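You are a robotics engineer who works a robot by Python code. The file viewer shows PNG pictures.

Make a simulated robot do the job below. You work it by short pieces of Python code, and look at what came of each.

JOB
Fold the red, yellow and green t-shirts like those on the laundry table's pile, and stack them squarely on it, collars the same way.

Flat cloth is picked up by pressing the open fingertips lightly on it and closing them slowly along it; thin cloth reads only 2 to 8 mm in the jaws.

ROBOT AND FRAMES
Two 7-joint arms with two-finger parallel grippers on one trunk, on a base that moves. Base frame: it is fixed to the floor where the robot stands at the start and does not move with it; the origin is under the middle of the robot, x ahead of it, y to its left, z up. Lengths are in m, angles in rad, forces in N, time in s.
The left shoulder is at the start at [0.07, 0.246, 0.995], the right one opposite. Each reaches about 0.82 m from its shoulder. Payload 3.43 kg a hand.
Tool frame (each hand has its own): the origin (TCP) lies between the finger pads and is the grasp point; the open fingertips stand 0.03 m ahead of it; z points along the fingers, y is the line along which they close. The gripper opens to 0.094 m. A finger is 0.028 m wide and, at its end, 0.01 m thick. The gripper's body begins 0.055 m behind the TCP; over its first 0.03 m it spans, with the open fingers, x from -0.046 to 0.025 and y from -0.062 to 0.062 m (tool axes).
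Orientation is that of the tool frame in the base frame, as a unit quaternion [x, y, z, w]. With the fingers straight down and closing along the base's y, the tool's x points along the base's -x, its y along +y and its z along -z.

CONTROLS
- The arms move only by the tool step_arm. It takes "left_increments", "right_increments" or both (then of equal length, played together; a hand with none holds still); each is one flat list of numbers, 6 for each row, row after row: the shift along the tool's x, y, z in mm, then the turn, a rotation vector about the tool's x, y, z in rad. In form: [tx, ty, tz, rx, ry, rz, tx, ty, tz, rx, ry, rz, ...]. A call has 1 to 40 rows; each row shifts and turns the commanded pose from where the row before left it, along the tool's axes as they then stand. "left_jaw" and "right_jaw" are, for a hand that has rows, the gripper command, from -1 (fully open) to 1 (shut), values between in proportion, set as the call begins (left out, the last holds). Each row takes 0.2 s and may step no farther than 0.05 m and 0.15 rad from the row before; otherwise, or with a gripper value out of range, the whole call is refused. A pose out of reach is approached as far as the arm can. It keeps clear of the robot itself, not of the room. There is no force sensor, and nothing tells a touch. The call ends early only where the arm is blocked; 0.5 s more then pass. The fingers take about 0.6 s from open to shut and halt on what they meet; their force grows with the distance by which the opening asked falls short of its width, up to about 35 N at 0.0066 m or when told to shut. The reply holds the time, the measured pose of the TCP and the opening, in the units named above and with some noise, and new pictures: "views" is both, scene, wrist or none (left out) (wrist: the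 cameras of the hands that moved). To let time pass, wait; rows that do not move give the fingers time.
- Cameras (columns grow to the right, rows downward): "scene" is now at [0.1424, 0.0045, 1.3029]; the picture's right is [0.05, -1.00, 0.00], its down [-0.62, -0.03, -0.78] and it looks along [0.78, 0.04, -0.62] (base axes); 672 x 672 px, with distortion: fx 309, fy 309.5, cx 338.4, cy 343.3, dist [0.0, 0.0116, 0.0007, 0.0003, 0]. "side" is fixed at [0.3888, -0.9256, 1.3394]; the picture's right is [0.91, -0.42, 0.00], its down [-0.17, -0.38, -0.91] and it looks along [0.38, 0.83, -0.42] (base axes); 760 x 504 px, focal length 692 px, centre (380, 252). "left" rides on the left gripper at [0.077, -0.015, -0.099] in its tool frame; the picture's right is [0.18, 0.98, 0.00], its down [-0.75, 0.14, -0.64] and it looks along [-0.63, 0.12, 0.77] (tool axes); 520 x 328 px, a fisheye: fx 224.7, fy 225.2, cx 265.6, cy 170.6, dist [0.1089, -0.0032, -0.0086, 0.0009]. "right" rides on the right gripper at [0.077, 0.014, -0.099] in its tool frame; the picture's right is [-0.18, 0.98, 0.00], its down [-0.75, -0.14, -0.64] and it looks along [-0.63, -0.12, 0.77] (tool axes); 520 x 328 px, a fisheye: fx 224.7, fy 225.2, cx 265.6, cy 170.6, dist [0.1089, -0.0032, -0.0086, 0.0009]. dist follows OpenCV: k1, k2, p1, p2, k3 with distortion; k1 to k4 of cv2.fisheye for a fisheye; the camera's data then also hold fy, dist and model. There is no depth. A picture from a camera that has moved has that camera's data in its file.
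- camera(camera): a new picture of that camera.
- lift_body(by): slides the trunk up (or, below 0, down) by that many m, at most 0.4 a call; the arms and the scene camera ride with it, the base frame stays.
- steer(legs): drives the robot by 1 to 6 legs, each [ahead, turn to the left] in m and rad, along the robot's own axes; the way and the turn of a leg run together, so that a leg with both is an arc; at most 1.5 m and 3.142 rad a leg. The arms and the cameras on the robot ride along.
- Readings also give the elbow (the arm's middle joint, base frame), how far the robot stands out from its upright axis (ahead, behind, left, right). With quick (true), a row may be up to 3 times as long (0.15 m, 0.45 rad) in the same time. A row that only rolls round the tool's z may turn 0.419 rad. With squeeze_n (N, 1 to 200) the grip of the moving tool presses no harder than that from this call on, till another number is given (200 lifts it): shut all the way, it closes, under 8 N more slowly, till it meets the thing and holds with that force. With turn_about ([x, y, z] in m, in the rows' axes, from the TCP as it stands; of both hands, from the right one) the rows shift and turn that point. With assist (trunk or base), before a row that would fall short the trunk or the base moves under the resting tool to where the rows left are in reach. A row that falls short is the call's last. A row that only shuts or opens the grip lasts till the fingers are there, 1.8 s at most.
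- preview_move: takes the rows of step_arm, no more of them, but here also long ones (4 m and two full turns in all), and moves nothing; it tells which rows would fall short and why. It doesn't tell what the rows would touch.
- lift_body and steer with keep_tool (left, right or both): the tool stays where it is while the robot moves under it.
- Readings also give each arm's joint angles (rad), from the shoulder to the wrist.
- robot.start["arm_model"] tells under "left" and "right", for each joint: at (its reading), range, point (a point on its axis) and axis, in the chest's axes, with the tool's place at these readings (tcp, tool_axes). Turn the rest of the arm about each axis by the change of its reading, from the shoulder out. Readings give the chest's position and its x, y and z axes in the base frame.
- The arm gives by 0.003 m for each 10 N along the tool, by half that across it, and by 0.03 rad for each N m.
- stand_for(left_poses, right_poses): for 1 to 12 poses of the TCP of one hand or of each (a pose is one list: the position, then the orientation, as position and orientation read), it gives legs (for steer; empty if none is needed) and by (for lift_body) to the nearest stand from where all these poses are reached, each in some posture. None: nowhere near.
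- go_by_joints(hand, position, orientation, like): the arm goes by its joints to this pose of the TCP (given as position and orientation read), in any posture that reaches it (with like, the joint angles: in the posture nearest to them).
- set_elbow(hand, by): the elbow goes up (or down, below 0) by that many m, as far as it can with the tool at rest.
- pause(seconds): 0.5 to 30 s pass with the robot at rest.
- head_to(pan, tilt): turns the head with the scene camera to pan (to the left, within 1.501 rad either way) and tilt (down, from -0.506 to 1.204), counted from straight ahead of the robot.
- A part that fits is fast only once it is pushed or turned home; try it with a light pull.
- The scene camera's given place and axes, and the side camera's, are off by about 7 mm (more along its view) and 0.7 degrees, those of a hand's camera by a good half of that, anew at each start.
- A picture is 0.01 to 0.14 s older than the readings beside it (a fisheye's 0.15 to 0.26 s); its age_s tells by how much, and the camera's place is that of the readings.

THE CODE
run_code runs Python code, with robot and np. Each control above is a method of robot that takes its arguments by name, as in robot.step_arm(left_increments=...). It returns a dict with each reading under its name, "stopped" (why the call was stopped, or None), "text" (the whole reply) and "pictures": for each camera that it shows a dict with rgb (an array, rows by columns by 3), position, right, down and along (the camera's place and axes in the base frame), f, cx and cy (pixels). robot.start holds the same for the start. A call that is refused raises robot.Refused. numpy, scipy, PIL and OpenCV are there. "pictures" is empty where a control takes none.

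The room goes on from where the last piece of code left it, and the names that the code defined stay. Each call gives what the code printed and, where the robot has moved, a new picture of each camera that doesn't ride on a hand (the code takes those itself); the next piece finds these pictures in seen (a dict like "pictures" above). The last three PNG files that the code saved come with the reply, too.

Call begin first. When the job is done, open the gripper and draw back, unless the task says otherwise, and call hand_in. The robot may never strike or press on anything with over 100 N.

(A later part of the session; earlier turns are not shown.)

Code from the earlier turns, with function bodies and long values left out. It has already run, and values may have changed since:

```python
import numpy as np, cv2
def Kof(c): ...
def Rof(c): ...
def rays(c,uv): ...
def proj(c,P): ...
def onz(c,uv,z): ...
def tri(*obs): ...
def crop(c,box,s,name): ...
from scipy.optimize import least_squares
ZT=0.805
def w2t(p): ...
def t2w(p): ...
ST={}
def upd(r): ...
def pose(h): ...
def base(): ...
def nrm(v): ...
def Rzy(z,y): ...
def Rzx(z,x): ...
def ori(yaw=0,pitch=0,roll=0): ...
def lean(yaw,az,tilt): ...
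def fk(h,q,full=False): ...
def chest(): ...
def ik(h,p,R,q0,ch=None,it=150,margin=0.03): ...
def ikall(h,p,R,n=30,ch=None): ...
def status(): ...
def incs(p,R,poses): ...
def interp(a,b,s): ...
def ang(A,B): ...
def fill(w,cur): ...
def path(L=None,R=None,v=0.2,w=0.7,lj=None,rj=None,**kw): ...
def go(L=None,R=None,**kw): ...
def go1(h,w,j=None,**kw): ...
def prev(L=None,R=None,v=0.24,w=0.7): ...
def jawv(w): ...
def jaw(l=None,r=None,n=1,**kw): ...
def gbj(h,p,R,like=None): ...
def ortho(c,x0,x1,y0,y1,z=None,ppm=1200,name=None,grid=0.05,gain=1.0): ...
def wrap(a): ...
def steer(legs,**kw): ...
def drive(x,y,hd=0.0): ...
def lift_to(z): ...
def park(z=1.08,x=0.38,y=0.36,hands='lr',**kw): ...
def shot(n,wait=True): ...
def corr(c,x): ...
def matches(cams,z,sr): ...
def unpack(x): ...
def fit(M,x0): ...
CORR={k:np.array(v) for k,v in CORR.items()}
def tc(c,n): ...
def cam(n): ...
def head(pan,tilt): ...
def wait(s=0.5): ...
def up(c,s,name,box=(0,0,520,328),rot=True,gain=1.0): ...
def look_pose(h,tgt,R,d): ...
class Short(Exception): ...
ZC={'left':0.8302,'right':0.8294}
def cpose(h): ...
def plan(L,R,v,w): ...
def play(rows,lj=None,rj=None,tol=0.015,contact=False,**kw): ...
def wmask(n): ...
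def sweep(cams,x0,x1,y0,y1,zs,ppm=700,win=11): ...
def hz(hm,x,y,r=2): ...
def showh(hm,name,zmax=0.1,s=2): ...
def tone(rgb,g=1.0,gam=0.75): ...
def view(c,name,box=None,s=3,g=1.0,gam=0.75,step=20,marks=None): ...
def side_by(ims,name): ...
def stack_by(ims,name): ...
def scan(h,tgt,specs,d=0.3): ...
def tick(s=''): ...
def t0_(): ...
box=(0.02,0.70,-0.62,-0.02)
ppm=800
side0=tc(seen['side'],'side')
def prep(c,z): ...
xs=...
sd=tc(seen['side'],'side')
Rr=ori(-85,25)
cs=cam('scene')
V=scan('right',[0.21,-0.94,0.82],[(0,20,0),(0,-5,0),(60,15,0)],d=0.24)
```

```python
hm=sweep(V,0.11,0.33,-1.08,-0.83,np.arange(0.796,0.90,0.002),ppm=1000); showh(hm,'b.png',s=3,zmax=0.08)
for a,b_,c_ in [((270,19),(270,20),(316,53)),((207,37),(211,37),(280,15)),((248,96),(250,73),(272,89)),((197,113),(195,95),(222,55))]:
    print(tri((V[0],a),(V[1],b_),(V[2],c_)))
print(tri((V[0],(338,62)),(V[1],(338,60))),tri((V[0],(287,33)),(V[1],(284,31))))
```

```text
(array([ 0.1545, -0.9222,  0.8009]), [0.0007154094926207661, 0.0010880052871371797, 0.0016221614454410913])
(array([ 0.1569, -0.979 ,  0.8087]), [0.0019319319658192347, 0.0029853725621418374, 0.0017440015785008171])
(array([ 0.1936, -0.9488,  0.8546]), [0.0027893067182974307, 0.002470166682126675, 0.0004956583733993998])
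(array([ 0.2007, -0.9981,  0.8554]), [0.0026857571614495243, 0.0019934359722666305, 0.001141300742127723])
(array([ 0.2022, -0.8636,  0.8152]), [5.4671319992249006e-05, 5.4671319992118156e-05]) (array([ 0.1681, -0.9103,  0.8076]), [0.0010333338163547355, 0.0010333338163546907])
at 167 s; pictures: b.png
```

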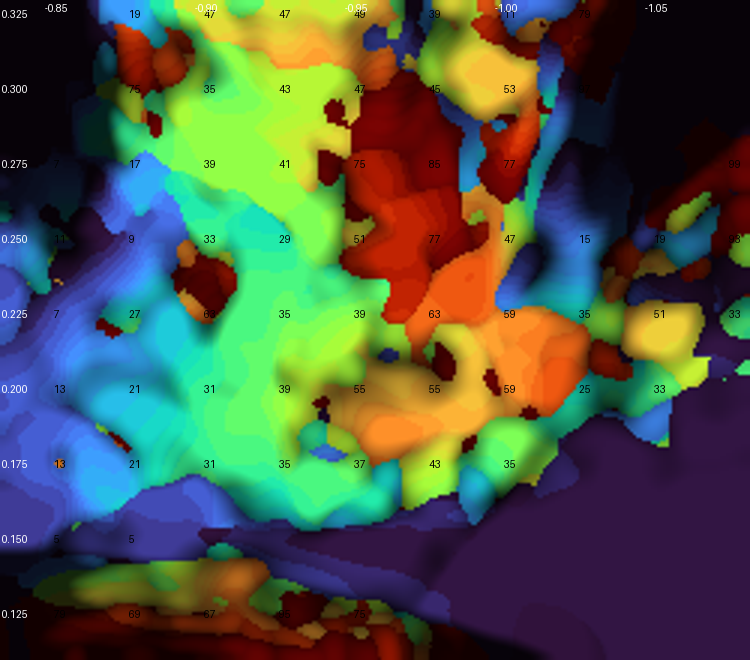

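```python
src=r'''
HS=('left','right')
def go2(d,j=None,**kw):
    "d: hand -> waypoint or list of waypoints; j: hand -> jaw"
    f=lambda w: None if w is None else (w if isinstance(w,list) and not np.isscalar(w[0]) else [w])
    j=j or {}
    return path(f(d.get('left')),f(d.get('right')),lj=j.get('left'),rj=j.get('right'),**kw)
def tipz(R,w):
    "how far the lowest point of the fingers lies under the TCP"
    return max(-(R@[sx*0.012,sy*(w/2+k),0.03])[2] for sx in(-1,1) for sy in(-1,1) for k in(0,0.008))
def hover(G,h0=0.05,via=None):
    "G: hand -> (x,y,R,opening,tip height over the table)"
    T={h:np.array([g[0],g[1],ZC[h]-0.03+tipz(g[2],g[3])+g[4]]) for h,g in G.items()}
    J={h:jawv(G[h][3]) for h in G}
    if via: go2({h:(np.r_[T[h][:2],via],G[h][2]) for h in G},J,v=0.24)
    go2({h:(T[h]+[0,0,h0],G[h][2]) for h in G},J,v=0.24)
    go2({h:(T[h]+[0,0,h0-0.01],G[h][2]) for h in G},v=0.1)
    return T
def pinch(G,T,sq=30):
    go2({h:(T[h],G[h][2]) for h in G},v=0.1,contact=True)
    print('down',{h:(pose(h)[0]-T[h]).round(4) for h in G})
    jaw(l=1 if 'left' in G else None,r=1 if 'right' in G else None,squeeze_n=sq)
    print('grip',{h:ST[h+'_grip_width'] for h in G})
def grips(): print('grip',{h:ST[h+'_grip_width'] for h in HS})
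def wr(name='a.png',hands=HS,s=1.9,g=1.2):
    C={h:cam(h) for h in hands}; stack_by([view(C[h],None,s=s,g=g) for h in hands],name); return C
'''
open('/workdir/lib.py','a').write(src); exec(src)
t0_()
go(R=[0.15,-1.05,1.05]); park(z=1.08,y=0.3)
drive(-0.14,-0.88); lift_to(1.26)
G={'left':(0.227,-0.768,ori(-141),0.05,-0.0005),'right':(0.158,-0.965,ori(0),0.07,0.001)}
T=hover(G,h0=0.07,via=1.0); tick('hover')
C=wr(); status()
```

```text
base [-0.1401 -0.8815 -0.002 ]
[hover wall 20 sim 17.2 | 02:29]
L [ 0.2259 -0.7686  0.8895] z [ 0.01  0.   -1.  ] y [ 0.64 -0.77  0.  ] grip 0.0501 q [ 0.95  0.77  1.65  2.07 -1.58 -1.78 -0.59] elb [ 0.11 -0.46  1.13]
R [ 0.1571 -0.9653  0.8909] z [-0. -0. -1.] y [ 0.  1. -0.] grip 0.0701 q [ 1.09  0.71  1.41  2.22 -1.63 -1.72  2.11] elb [ 0.14 -1.3   1.14]
base [-0.1401 -0.8815 -0.002 ] chest z 1.259 t 184.6
at 185 s; pictures: scene, side, a.png
```

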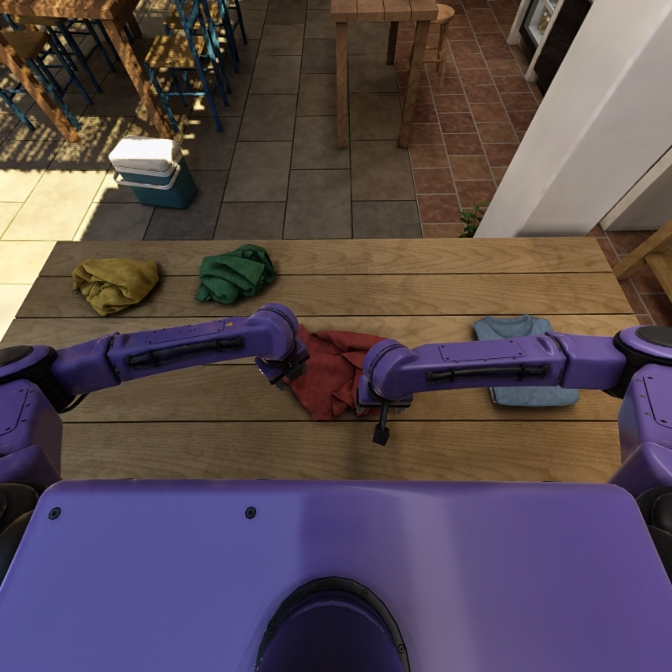

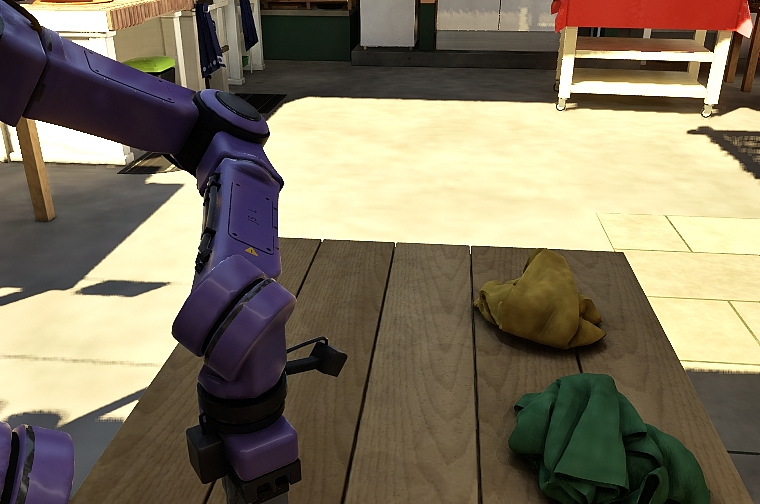

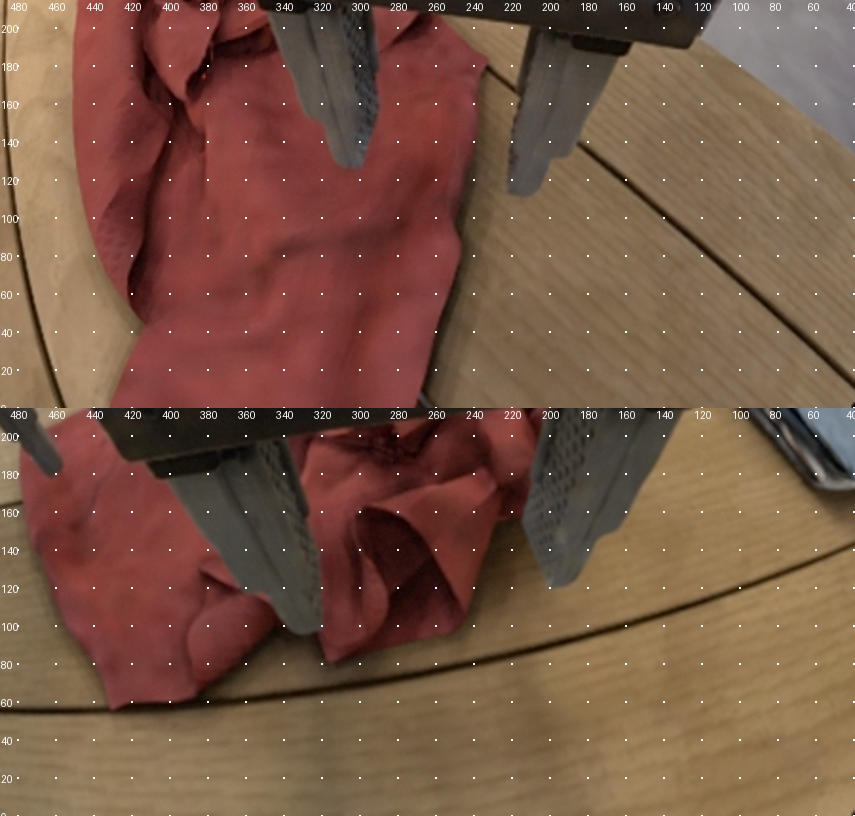

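```python
t0_()
T['right'][0]+=0.007
pinch(G,T); tick('pinch')
go(L=([0.25,-0.735,1.05],ori(-120)),R=([0.22,-1.03,1.05],ori(40)),v=0.22); tick('lift'); grips()
C=wr()
```

```text
down {'left': array([-0.    ,  0.0006,  0.0013]), 'right': array([0.0007, 0.0002, 0.0018])}
grip {'left': 0.0034, 'right': 0.006}
[pinch wall 94 sim 4.1 | 02:31]
[lift wall 90 sim 1.9 | 02:32]
grip {'left': 0.0034, 'right': 0.0061}
at 191 s; pictures: scene, side, a.png
```

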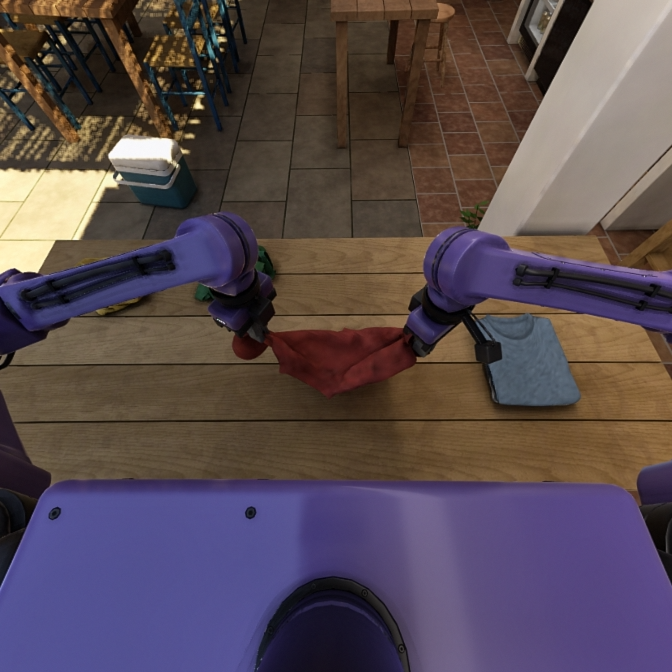

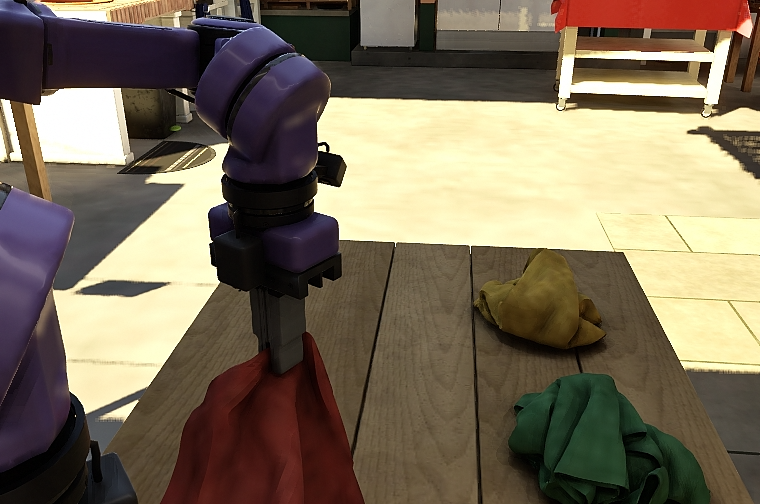

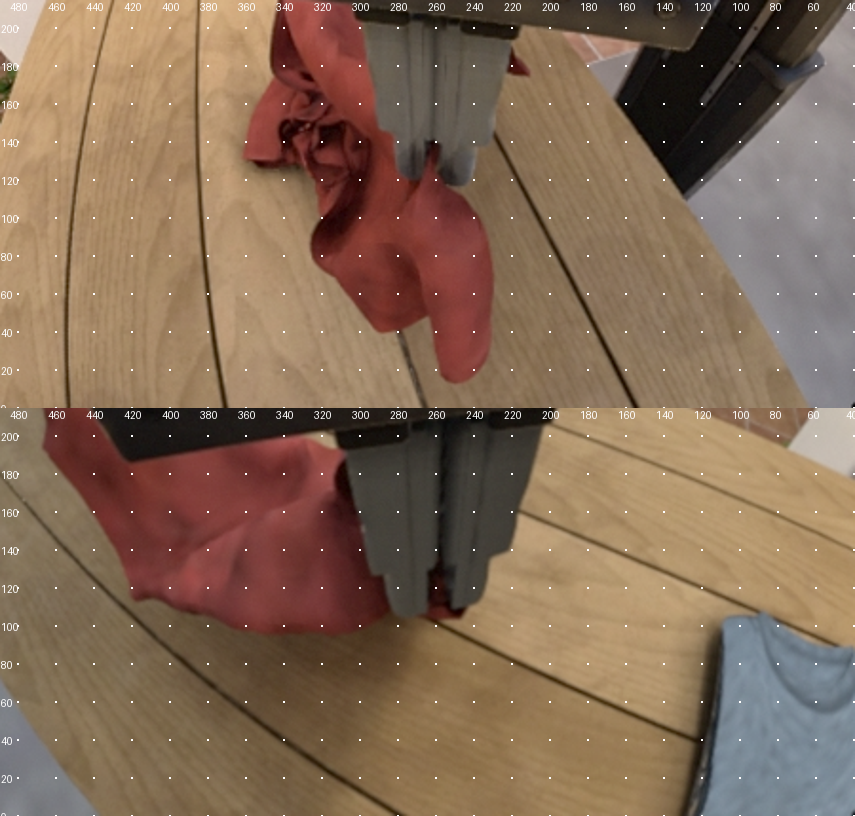

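```python
t0_()
go(L=([0.42,-0.70,1.37],lean(-95,0,35)),R=([0.42,-1.07,1.37],lean(70,0,35)),v=0.4,w=1.0,quick=True); tick('lift'); grips(); status()
C=wr()
```

```text
[lift wall 97 sim 4.9 | 02:34]
grip {'left': 0.0029, 'right': 0.0061}
L [ 0.4198 -0.6996  1.3706] z [ 0.58  0.   -0.82] y [ 0.81 -0.09  0.57] grip 0.0029 q [ 1.87  0.7   1.99  1.62 -1.   -2.25 -0.  ] elb [ 0.15 -0.47  1.34]
R [ 0.4196 -1.0683  1.37  ] z [ 0.57  0.01 -0.82] y [-0.77  0.34 -0.54] grip 0.0061 q [ 1.83  0.69  2.04  1.62 -1.   -2.28  0.44] elb [ 0.16 -1.29  1.33]
base [-0.1401 -0.8815 -0.002 ] chest z 1.254 t 195.5
at 196 s; pictures: scene, side, a.png
```

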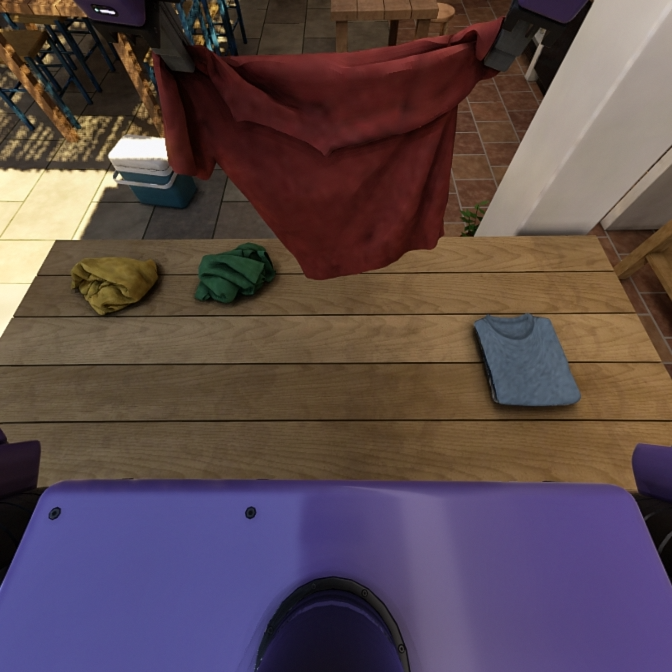

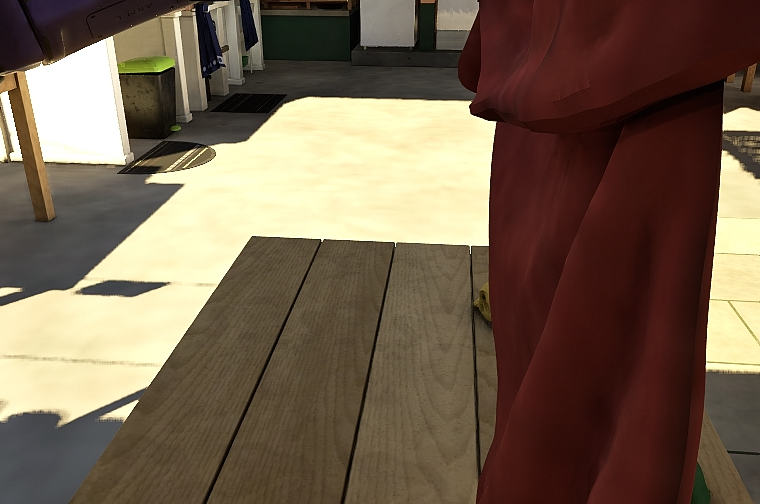

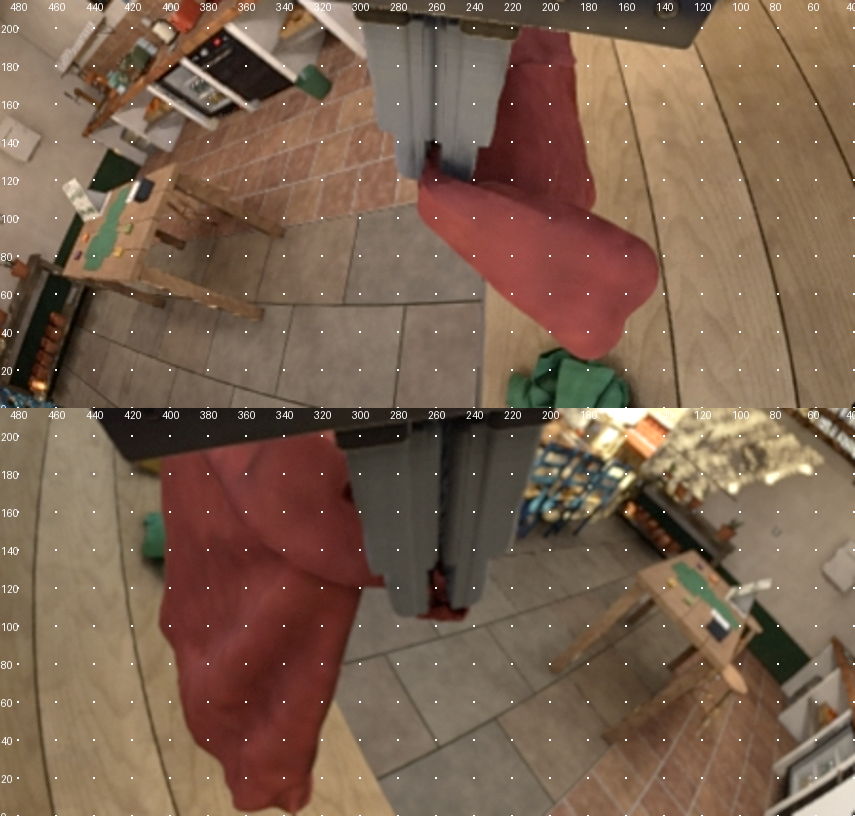

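```python
def onx(c,uv,x):
    d=rays(c,uv); t=(x-c['position'][0])/d[:,0]; return c['position']+d*t[:,None]
cs=tc(seen['scene'],'scene')
print(onx(cs,[(308,278),(375,269),(440,243),(455,112),(213,165),(165,160)],0.45)); print(onx(cs,[(326,153),(237,120)],0.41))
view(cs,'a.png',(140,0,540,300),s=3,g=1.6)
```

```text
[[ 0.45   -0.8056  0.9309]
 [ 0.45   -0.963   0.9623]
 [ 0.45   -1.0894  1.0421]
 [ 0.45   -1.0411  1.2831]
 [ 0.45   -0.6826  1.212 ]
 [ 0.45   -0.6108  1.2201]]
[[ 0.41   -0.8646  1.2544]
 [ 0.41   -0.7529  1.297 ]]
at 196 s; pictures: a.png
```

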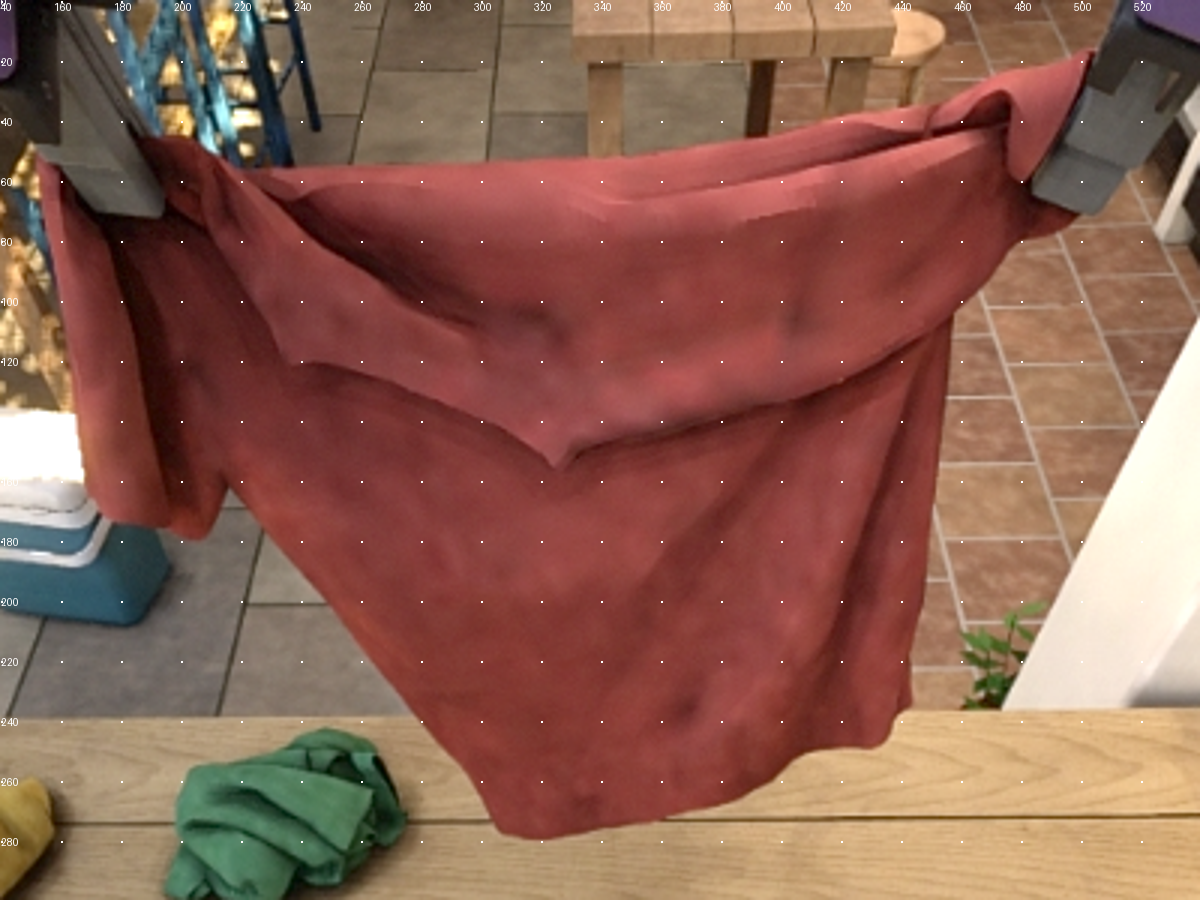

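```python
t0_()
RL=lambda t:lean(-95,0,t); RR=lambda t:lean(70,0,t)
path(L=[([0.52,-0.70,1.27],RL(35)),([0.33,-0.70,1.05],RL(20)),([0.08,-0.70,0.95],RL(0))],
     R=[([0.55,-1.06,1.20],RR(35)),([0.38,-1.06,1.03],RR(20)),([0.15,-1.06,0.945],RR(0))],v=0.33,w=1.0,quick=True); tick('drag')
cs=cam('scene'); C=wr('b.png'); view(cs,'a.png',(180,250,520,490),s=3,g=1.5); tick()
```

```text
off left [-0.1105  0.0023 -0.0439] 0.155
  off right [-0.0936  0.0014 -0.0355] 0.151
[]
L [ 0.1905 -0.7023  0.9939] z [ 0.15 -0.01 -0.99] y [ 0.98 -0.09  0.15] grip 0.0029 q [ 1.14  1.16  1.7   2.52 -1.46 -1.83  0.28] elb [ 0.06 -0.38  1.2 ]
R [ 0.2436 -1.0614  0.9805] z [ 0.15 -0.   -0.99] y [-0.93  0.34 -0.14] grip 0.0061 q [ 1.06  1.06  1.8   2.32 -1.46 -1.84  0.59] elb [ 0.07 -1.37  1.17]
base [-0.1401 -0.8815 -0.002 ] chest z 1.2539 t 201.8
Traceback (most recent call last):
  File "code30", line 4, in <module>
    path(L=[([0.52,-0.70,1.27],RL(35)),([0.33,-0.70,1.05],RL(20)),([0.08,-0.70,0.95],RL(0))],
    ~~~~^^^^^^^^^^^^^^^^^^^^^^^^^^^^^^^^^^^^^^^^^^^^^^^^^^^^^^^^^^^^^^^^^^^^^^^^^^^^^^^^^^^^^
Short
at 202 s; pictures: scene, side
```

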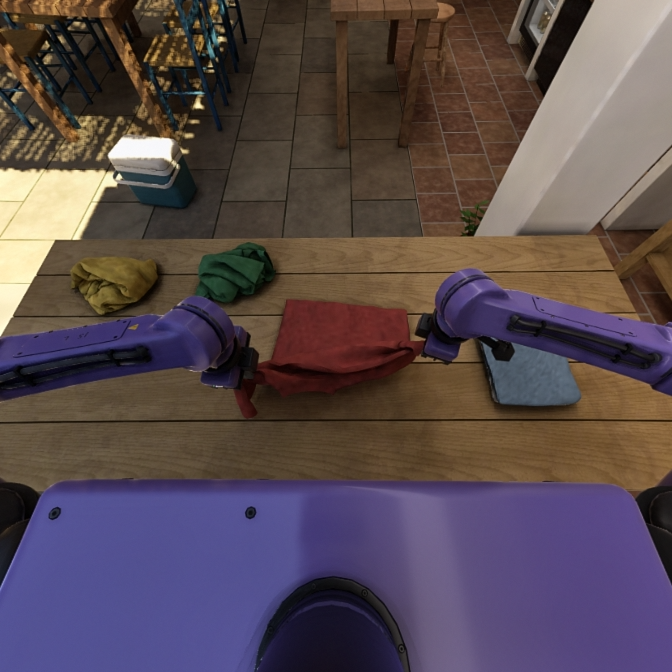

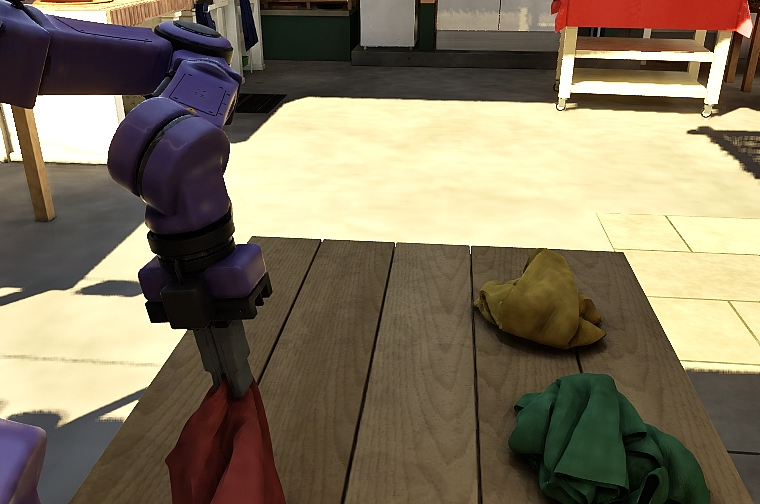

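```python
src=r'''
def wdist(h,p,R,ch=None):
    cp,cR=ch if ch is not None else chest(); s=cp+cR@[0.07,0.246 if h=='left' else -0.246,0]
    return np.linalg.norm(np.asarray(p)-0.19*R[:,2]-s)
def check(rows,lo=0.272,hi=0.617):
    for h in rows:
        d=np.array([wdist(h,*r) for r in rows[h]]); d0=wdist(h,*pose(h))
        if d.min()<min(lo,d0-0.002) or d.max()>max(hi,d0+0.002):
            print('REACH',h,d.round(3)); raise Short()
def path(L=None,R=None,v=0.2,w=0.7,lj=None,rj=None,**kw):
    rows=plan(L,R,v,w); check(rows); return play(rows,lj,rj,**kw)
'''
open('/workdir/lib.py','a').write(src); exec(src)
print([wdist(h,*pose(h)) for h in HS])
t0_()
steer([[-0.12,0]]); tick('back'); status()
path(L=[([0.085,-0.70,0.945],RL(0)),([0.14,-0.70,0.85],RL(0))],R=[([0.13,-1.06,0.935],RR(0)),([0.23,-1.06,0.845],RR(0))],v=0.15); tick('down')
jaw(r=0.0)
path(R=[[0.23,-1.08,0.93],([0.2,-1.15,1.05],ori(40))],v=0.245); tick('away')
cs=cam('scene'); ortho(cs,0.0,0.6,-1.2,-0.55,z=ZT+0.005,ppm=1600,name='a.png',gain=1.4); tick()
```

```text
[np.float64(0.25142630142923567), np.float64(0.306656971675737)]
[back wall 92 sim 5.0 | 02:39]
L [ 0.0722 -0.7026  0.9934] z [ 0.15  0.   -0.99] y [ 0.98 -0.08  0.15] grip 0.0029 q [ 1.15  1.15  1.7   2.51 -1.45 -1.84  0.28] elb [-0.06 -0.38  1.2 ]
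R [ 0.1247 -1.0618  0.9803] z [ 0.14 -0.   -0.99] y [-0.93  0.34 -0.13] grip 0.006 q [ 1.06  1.06  1.8   2.31 -1.45 -1.85  0.59] elb [-0.04 -1.37  1.18]
base [-0.2654 -0.8786  0.001 ] chest z 1.2536 t 206.8
[down wall 47 sim 2.3 | 02:40]
[away wall 28 sim 2.5 | 02:40]
[ wall 4 sim 0.0 | 02:40]
at 212 s; pictures: scene, side, a.png
```

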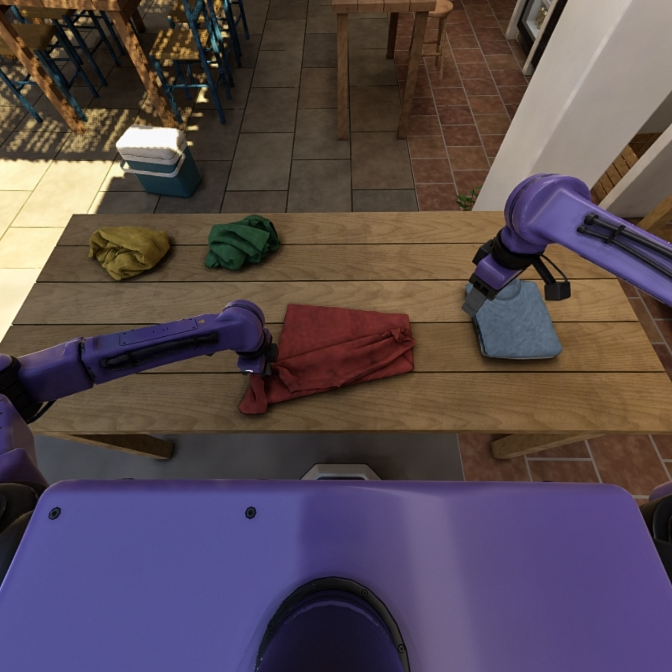

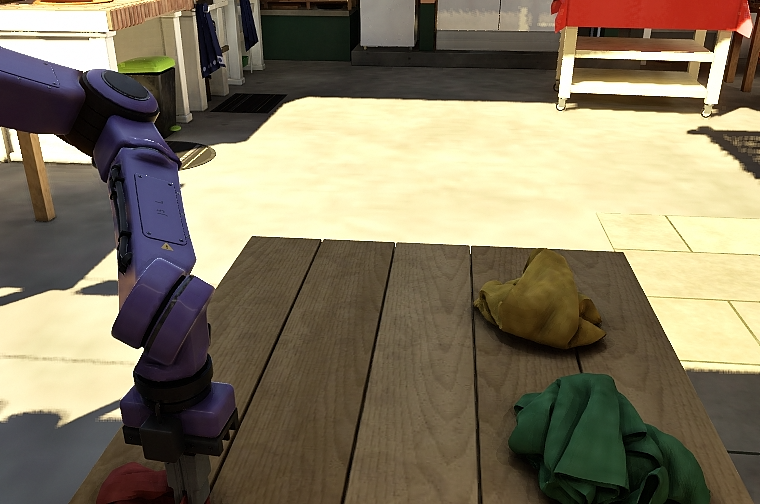

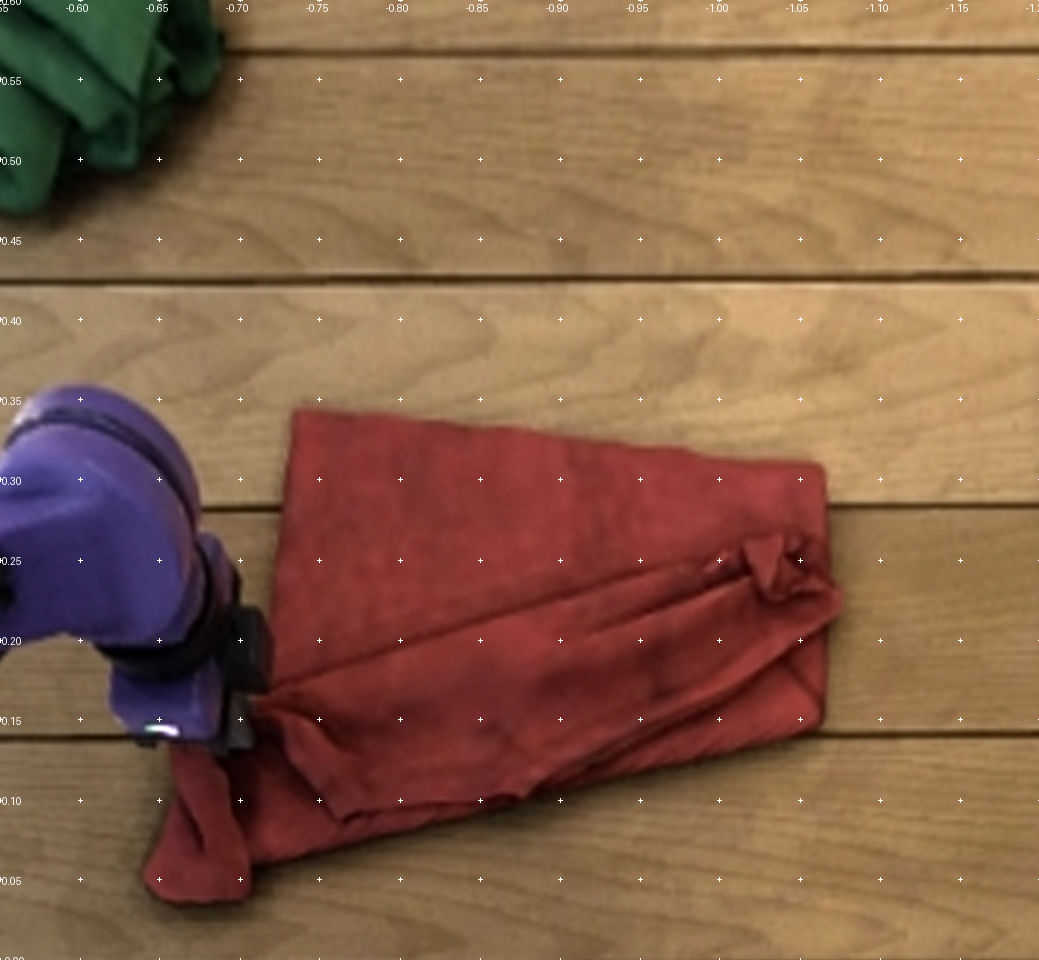

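```python
t0_()
V=scan('right',[0.14,-0.97,0.81],[(25,30,0),(25,0,0),(70,15,0)],d=0.2); tick()
stack_by([view(c,None,(90,0,430,190),s=3,g=1.3) for c in V[:2]],'a.png')
hm=sweep(V,0.07,0.25,-1.08,-0.86,np.arange(0.796,0.85,0.001),ppm=1200); showh(hm,'b.png',s=3,zmax=0.04)
```

```text
[ wall 63 sim 6.7 | 02:41]
at 218 s; pictures: scene, side, a.png, b.png
```

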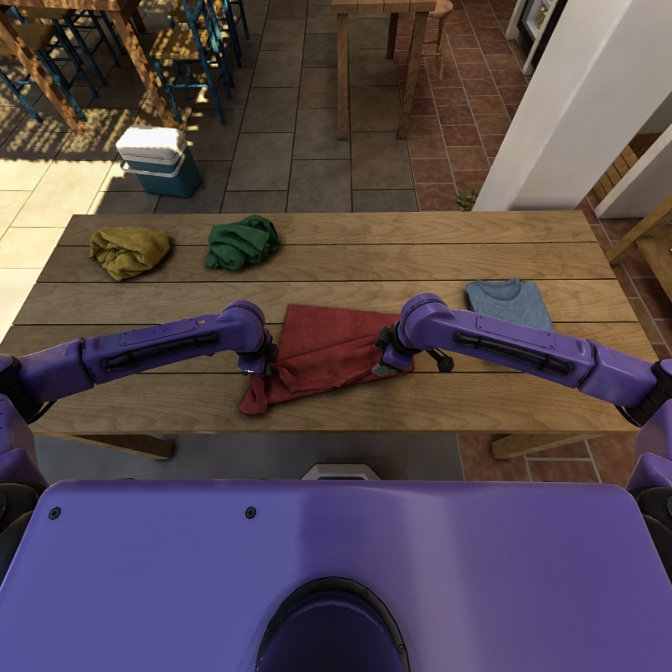

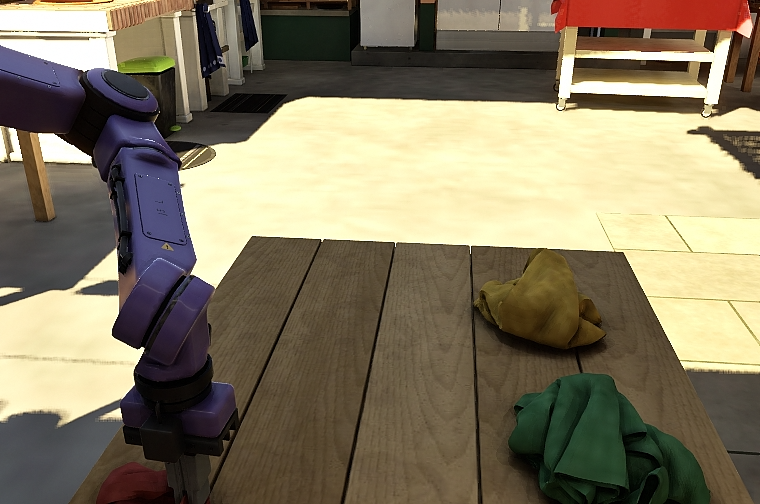

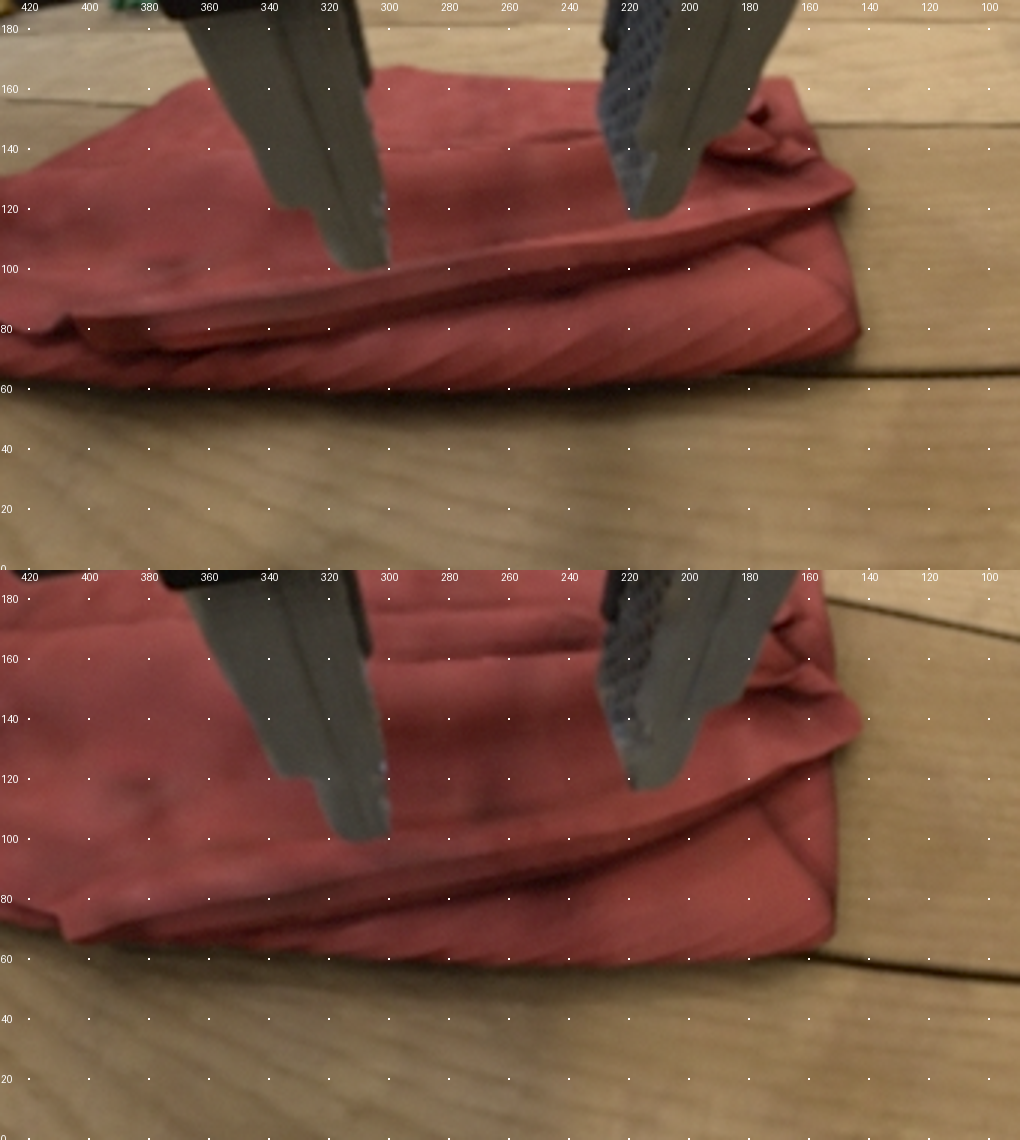

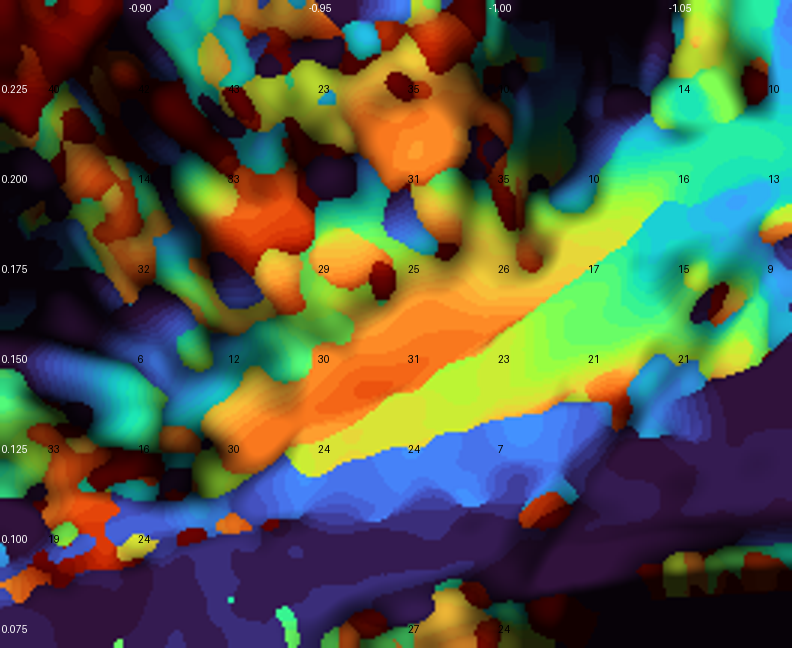

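```python
t0_()
n=np.array([0.88,0.47,0]); E=np.array([0.143,-0.975,0])
Rg=lean(118,28,-12); w=0.044
tip=E+n*0.014; tip[2]=ZT+0.0195
Tp=tip-0.03*Rg[:,2]
go(R=(Tp+[0,0,0.05],Rg),rj=jawv(w),v=0.24); go(R=(Tp+[0,0,0.03],Rg)); tick('hover')
go(R=(Tp,Rg),v=0.1); c1=cam('right')
path(R=[Tp-n*0.002,Tp-n*0.004,Tp-n*0.006,Tp-n*0.008,Tp-n*0.008],rj=1,squeeze_n=30); grips(); c2=cam('right')
go(R=Tp+[-0.01,0,0.06],v=0.15); grips(); c3=cam('right'); tick('pinch')
stack_by([view(c,None,(90,20,430,200),s=2.3,g=1.3) for c in(c1,c2,c3)],'a.png')
```

```text
[hover wall 33 sim 2.7 | 02:44]
grip {'left': 0.0029, 'right': 0.0022}
grip {'left': 0.0029, 'right': 0.0022}
[pinch wall 42 sim 3.5 | 02:45]
at 225 s; pictures: scene, side, a.png
```

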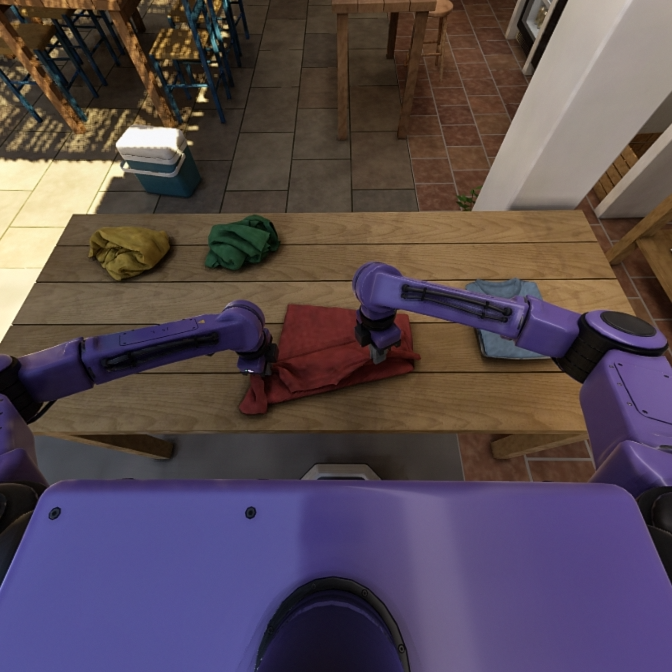

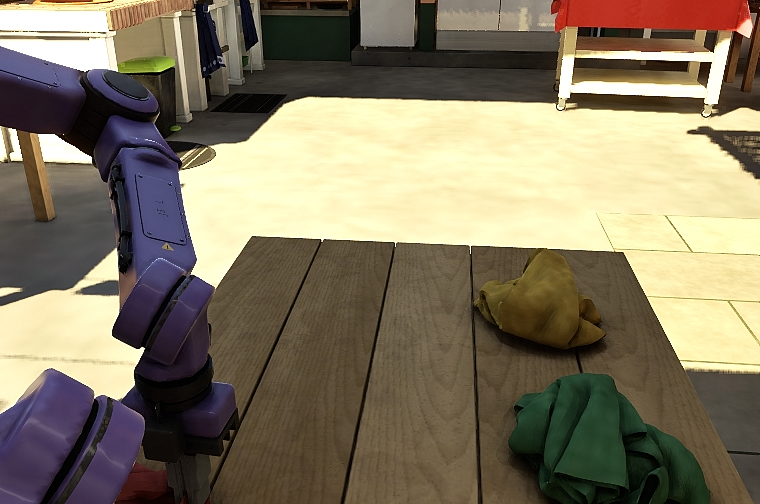

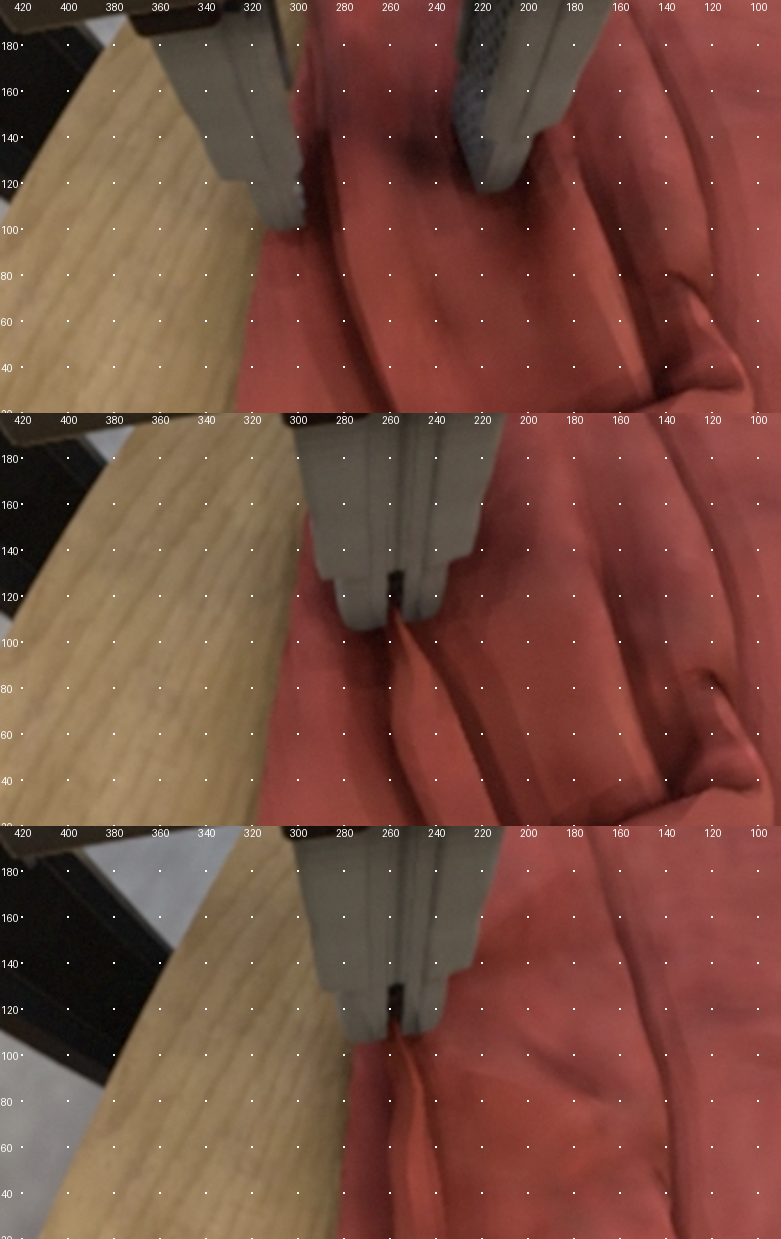

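```python
t0_()
RL=lambda t:lean(-90,0,t); RR=lambda t:lean(90,0,t)
yl,yr=-0.737,-1.023
path(L=[([0.22,-0.72,1.05],RL(15)),([0.42,yl,1.32],RL(50)),([0.54,yl,1.32],RL(60))],
     R=[([0.22,-1.00,1.05],RR(15)),([0.42,yr,1.32],RR(50)),([0.54,yr,1.32],RR(60))],v=0.245,w=0.74); tick('lift'); grips()
cs=cam('scene'); view(cs,'a.png',(180,0,500,300),s=3,g=1.6); status()
```

```text
[lift wall 48 sim 4.1 | 02:46]
grip {'left': 0.0029, 'right': 0.0023}
L [ 0.5424 -0.7371  1.319 ] z [ 0.86 -0.01 -0.51] y [0.51 0.   0.86] grip 0.0029 q [ 1.7   0.22  1.93  0.77 -1.97 -1.21 -0.65] elb [ 0.09 -0.6   1.31]
R [ 0.5411 -1.0229  1.3216] z [ 0.87  0.   -0.5 ] y [-0.5  -0.   -0.87] grip 0.0023 q [ 1.69  0.21  1.96  0.78 -2.   -1.22 -0.64] elb [ 0.09 -1.16  1.3 ]
base [-0.2654 -0.8786  0.001 ] chest z 1.2563 t 228.6
at 229 s; pictures: scene, side, a.png
```

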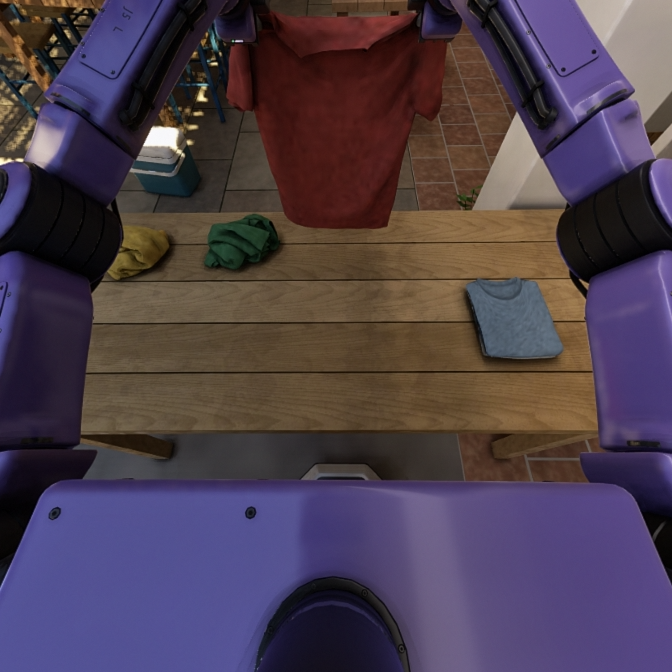

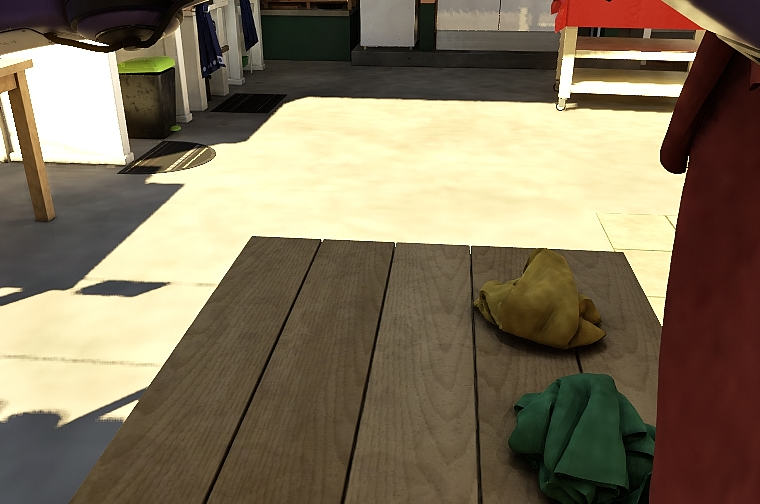

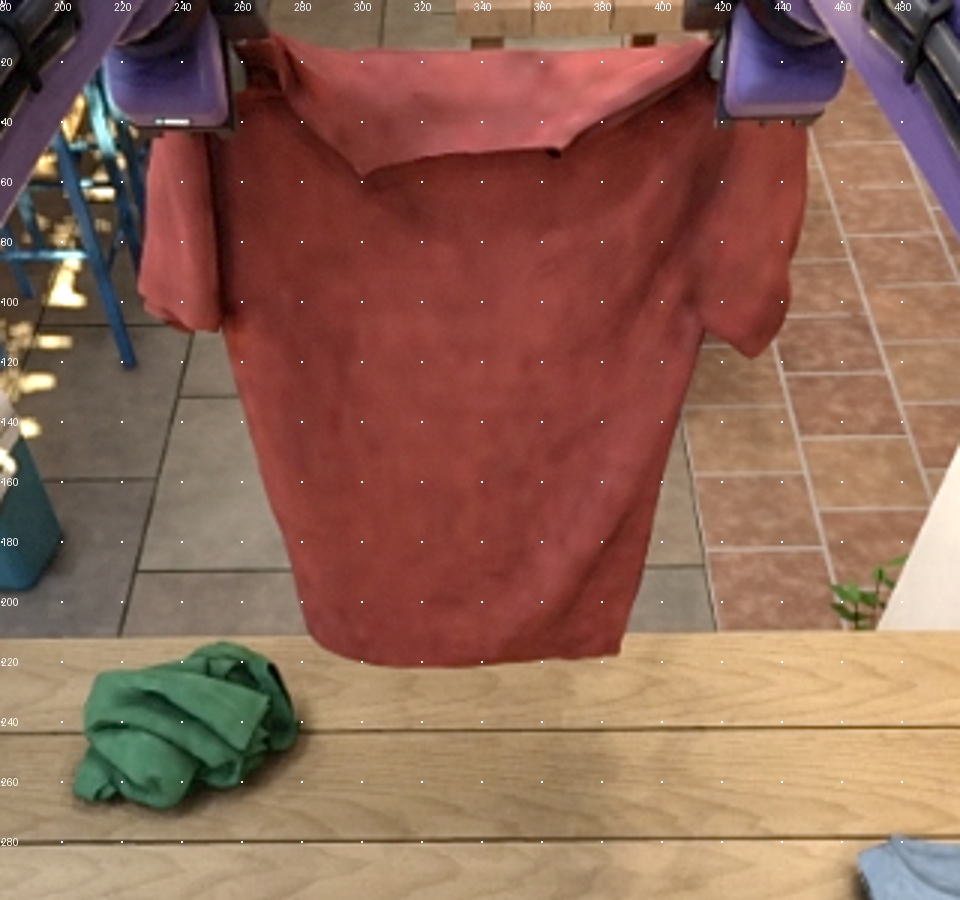

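```python
t0_()
pts=[(0.51,1.25,58),(0.25,0.97,42),(0.075,0.85,35)]
path(L=[([x,yl,z],RL(t)) for x,z,t in pts],R=[([x,yr,z],RR(t)) for x,z,t in pts],v=0.22); tick('lay')
path(L=[[0.08,yl,0.845]],R=[[0.08,yr,0.845]],lj=jawv(0.025),rj=jawv(0.025)); 
path(L=[[0.05,yl,0.885],([0.10,-0.58,1.0],RL(10))],R=[[0.05,yr,0.885],([0.10,-1.18,1.0],RR(10))],v=0.24); tick('away')
cs=cam('scene'); ortho(cs,-0.02,0.62,-1.2,-0.55,z=ZT+0.003,ppm=1600,name='a.png',gain=1.4); status()
```

```text
[lay wall 88 sim 6.9 | 02:48]
REACH left [0.297 0.274 0.252 0.241 0.242 0.253 0.274]
Traceback (most recent call last):
  File "code35", line 6, in <module>
    path(L=[[0.05,yl,0.885],([0.10,-0.58,1.0],RL(10))],R=[[0.05,yr,0.885],([0.10,-1.18,1.0],RR(10))],v=0.24); tick('away')
    ~~~~^^^^^^^^^^^^^^^^^^^^^^^^^^^^^^^^^^^^^^^^^^^^^^^^^^^^^^^^^^^^^^^^^^^^^^^^^^^^^^^^^^^^^^^^^^^^^^^^^^^^
Short
at 237 s; pictures: scene, side
```

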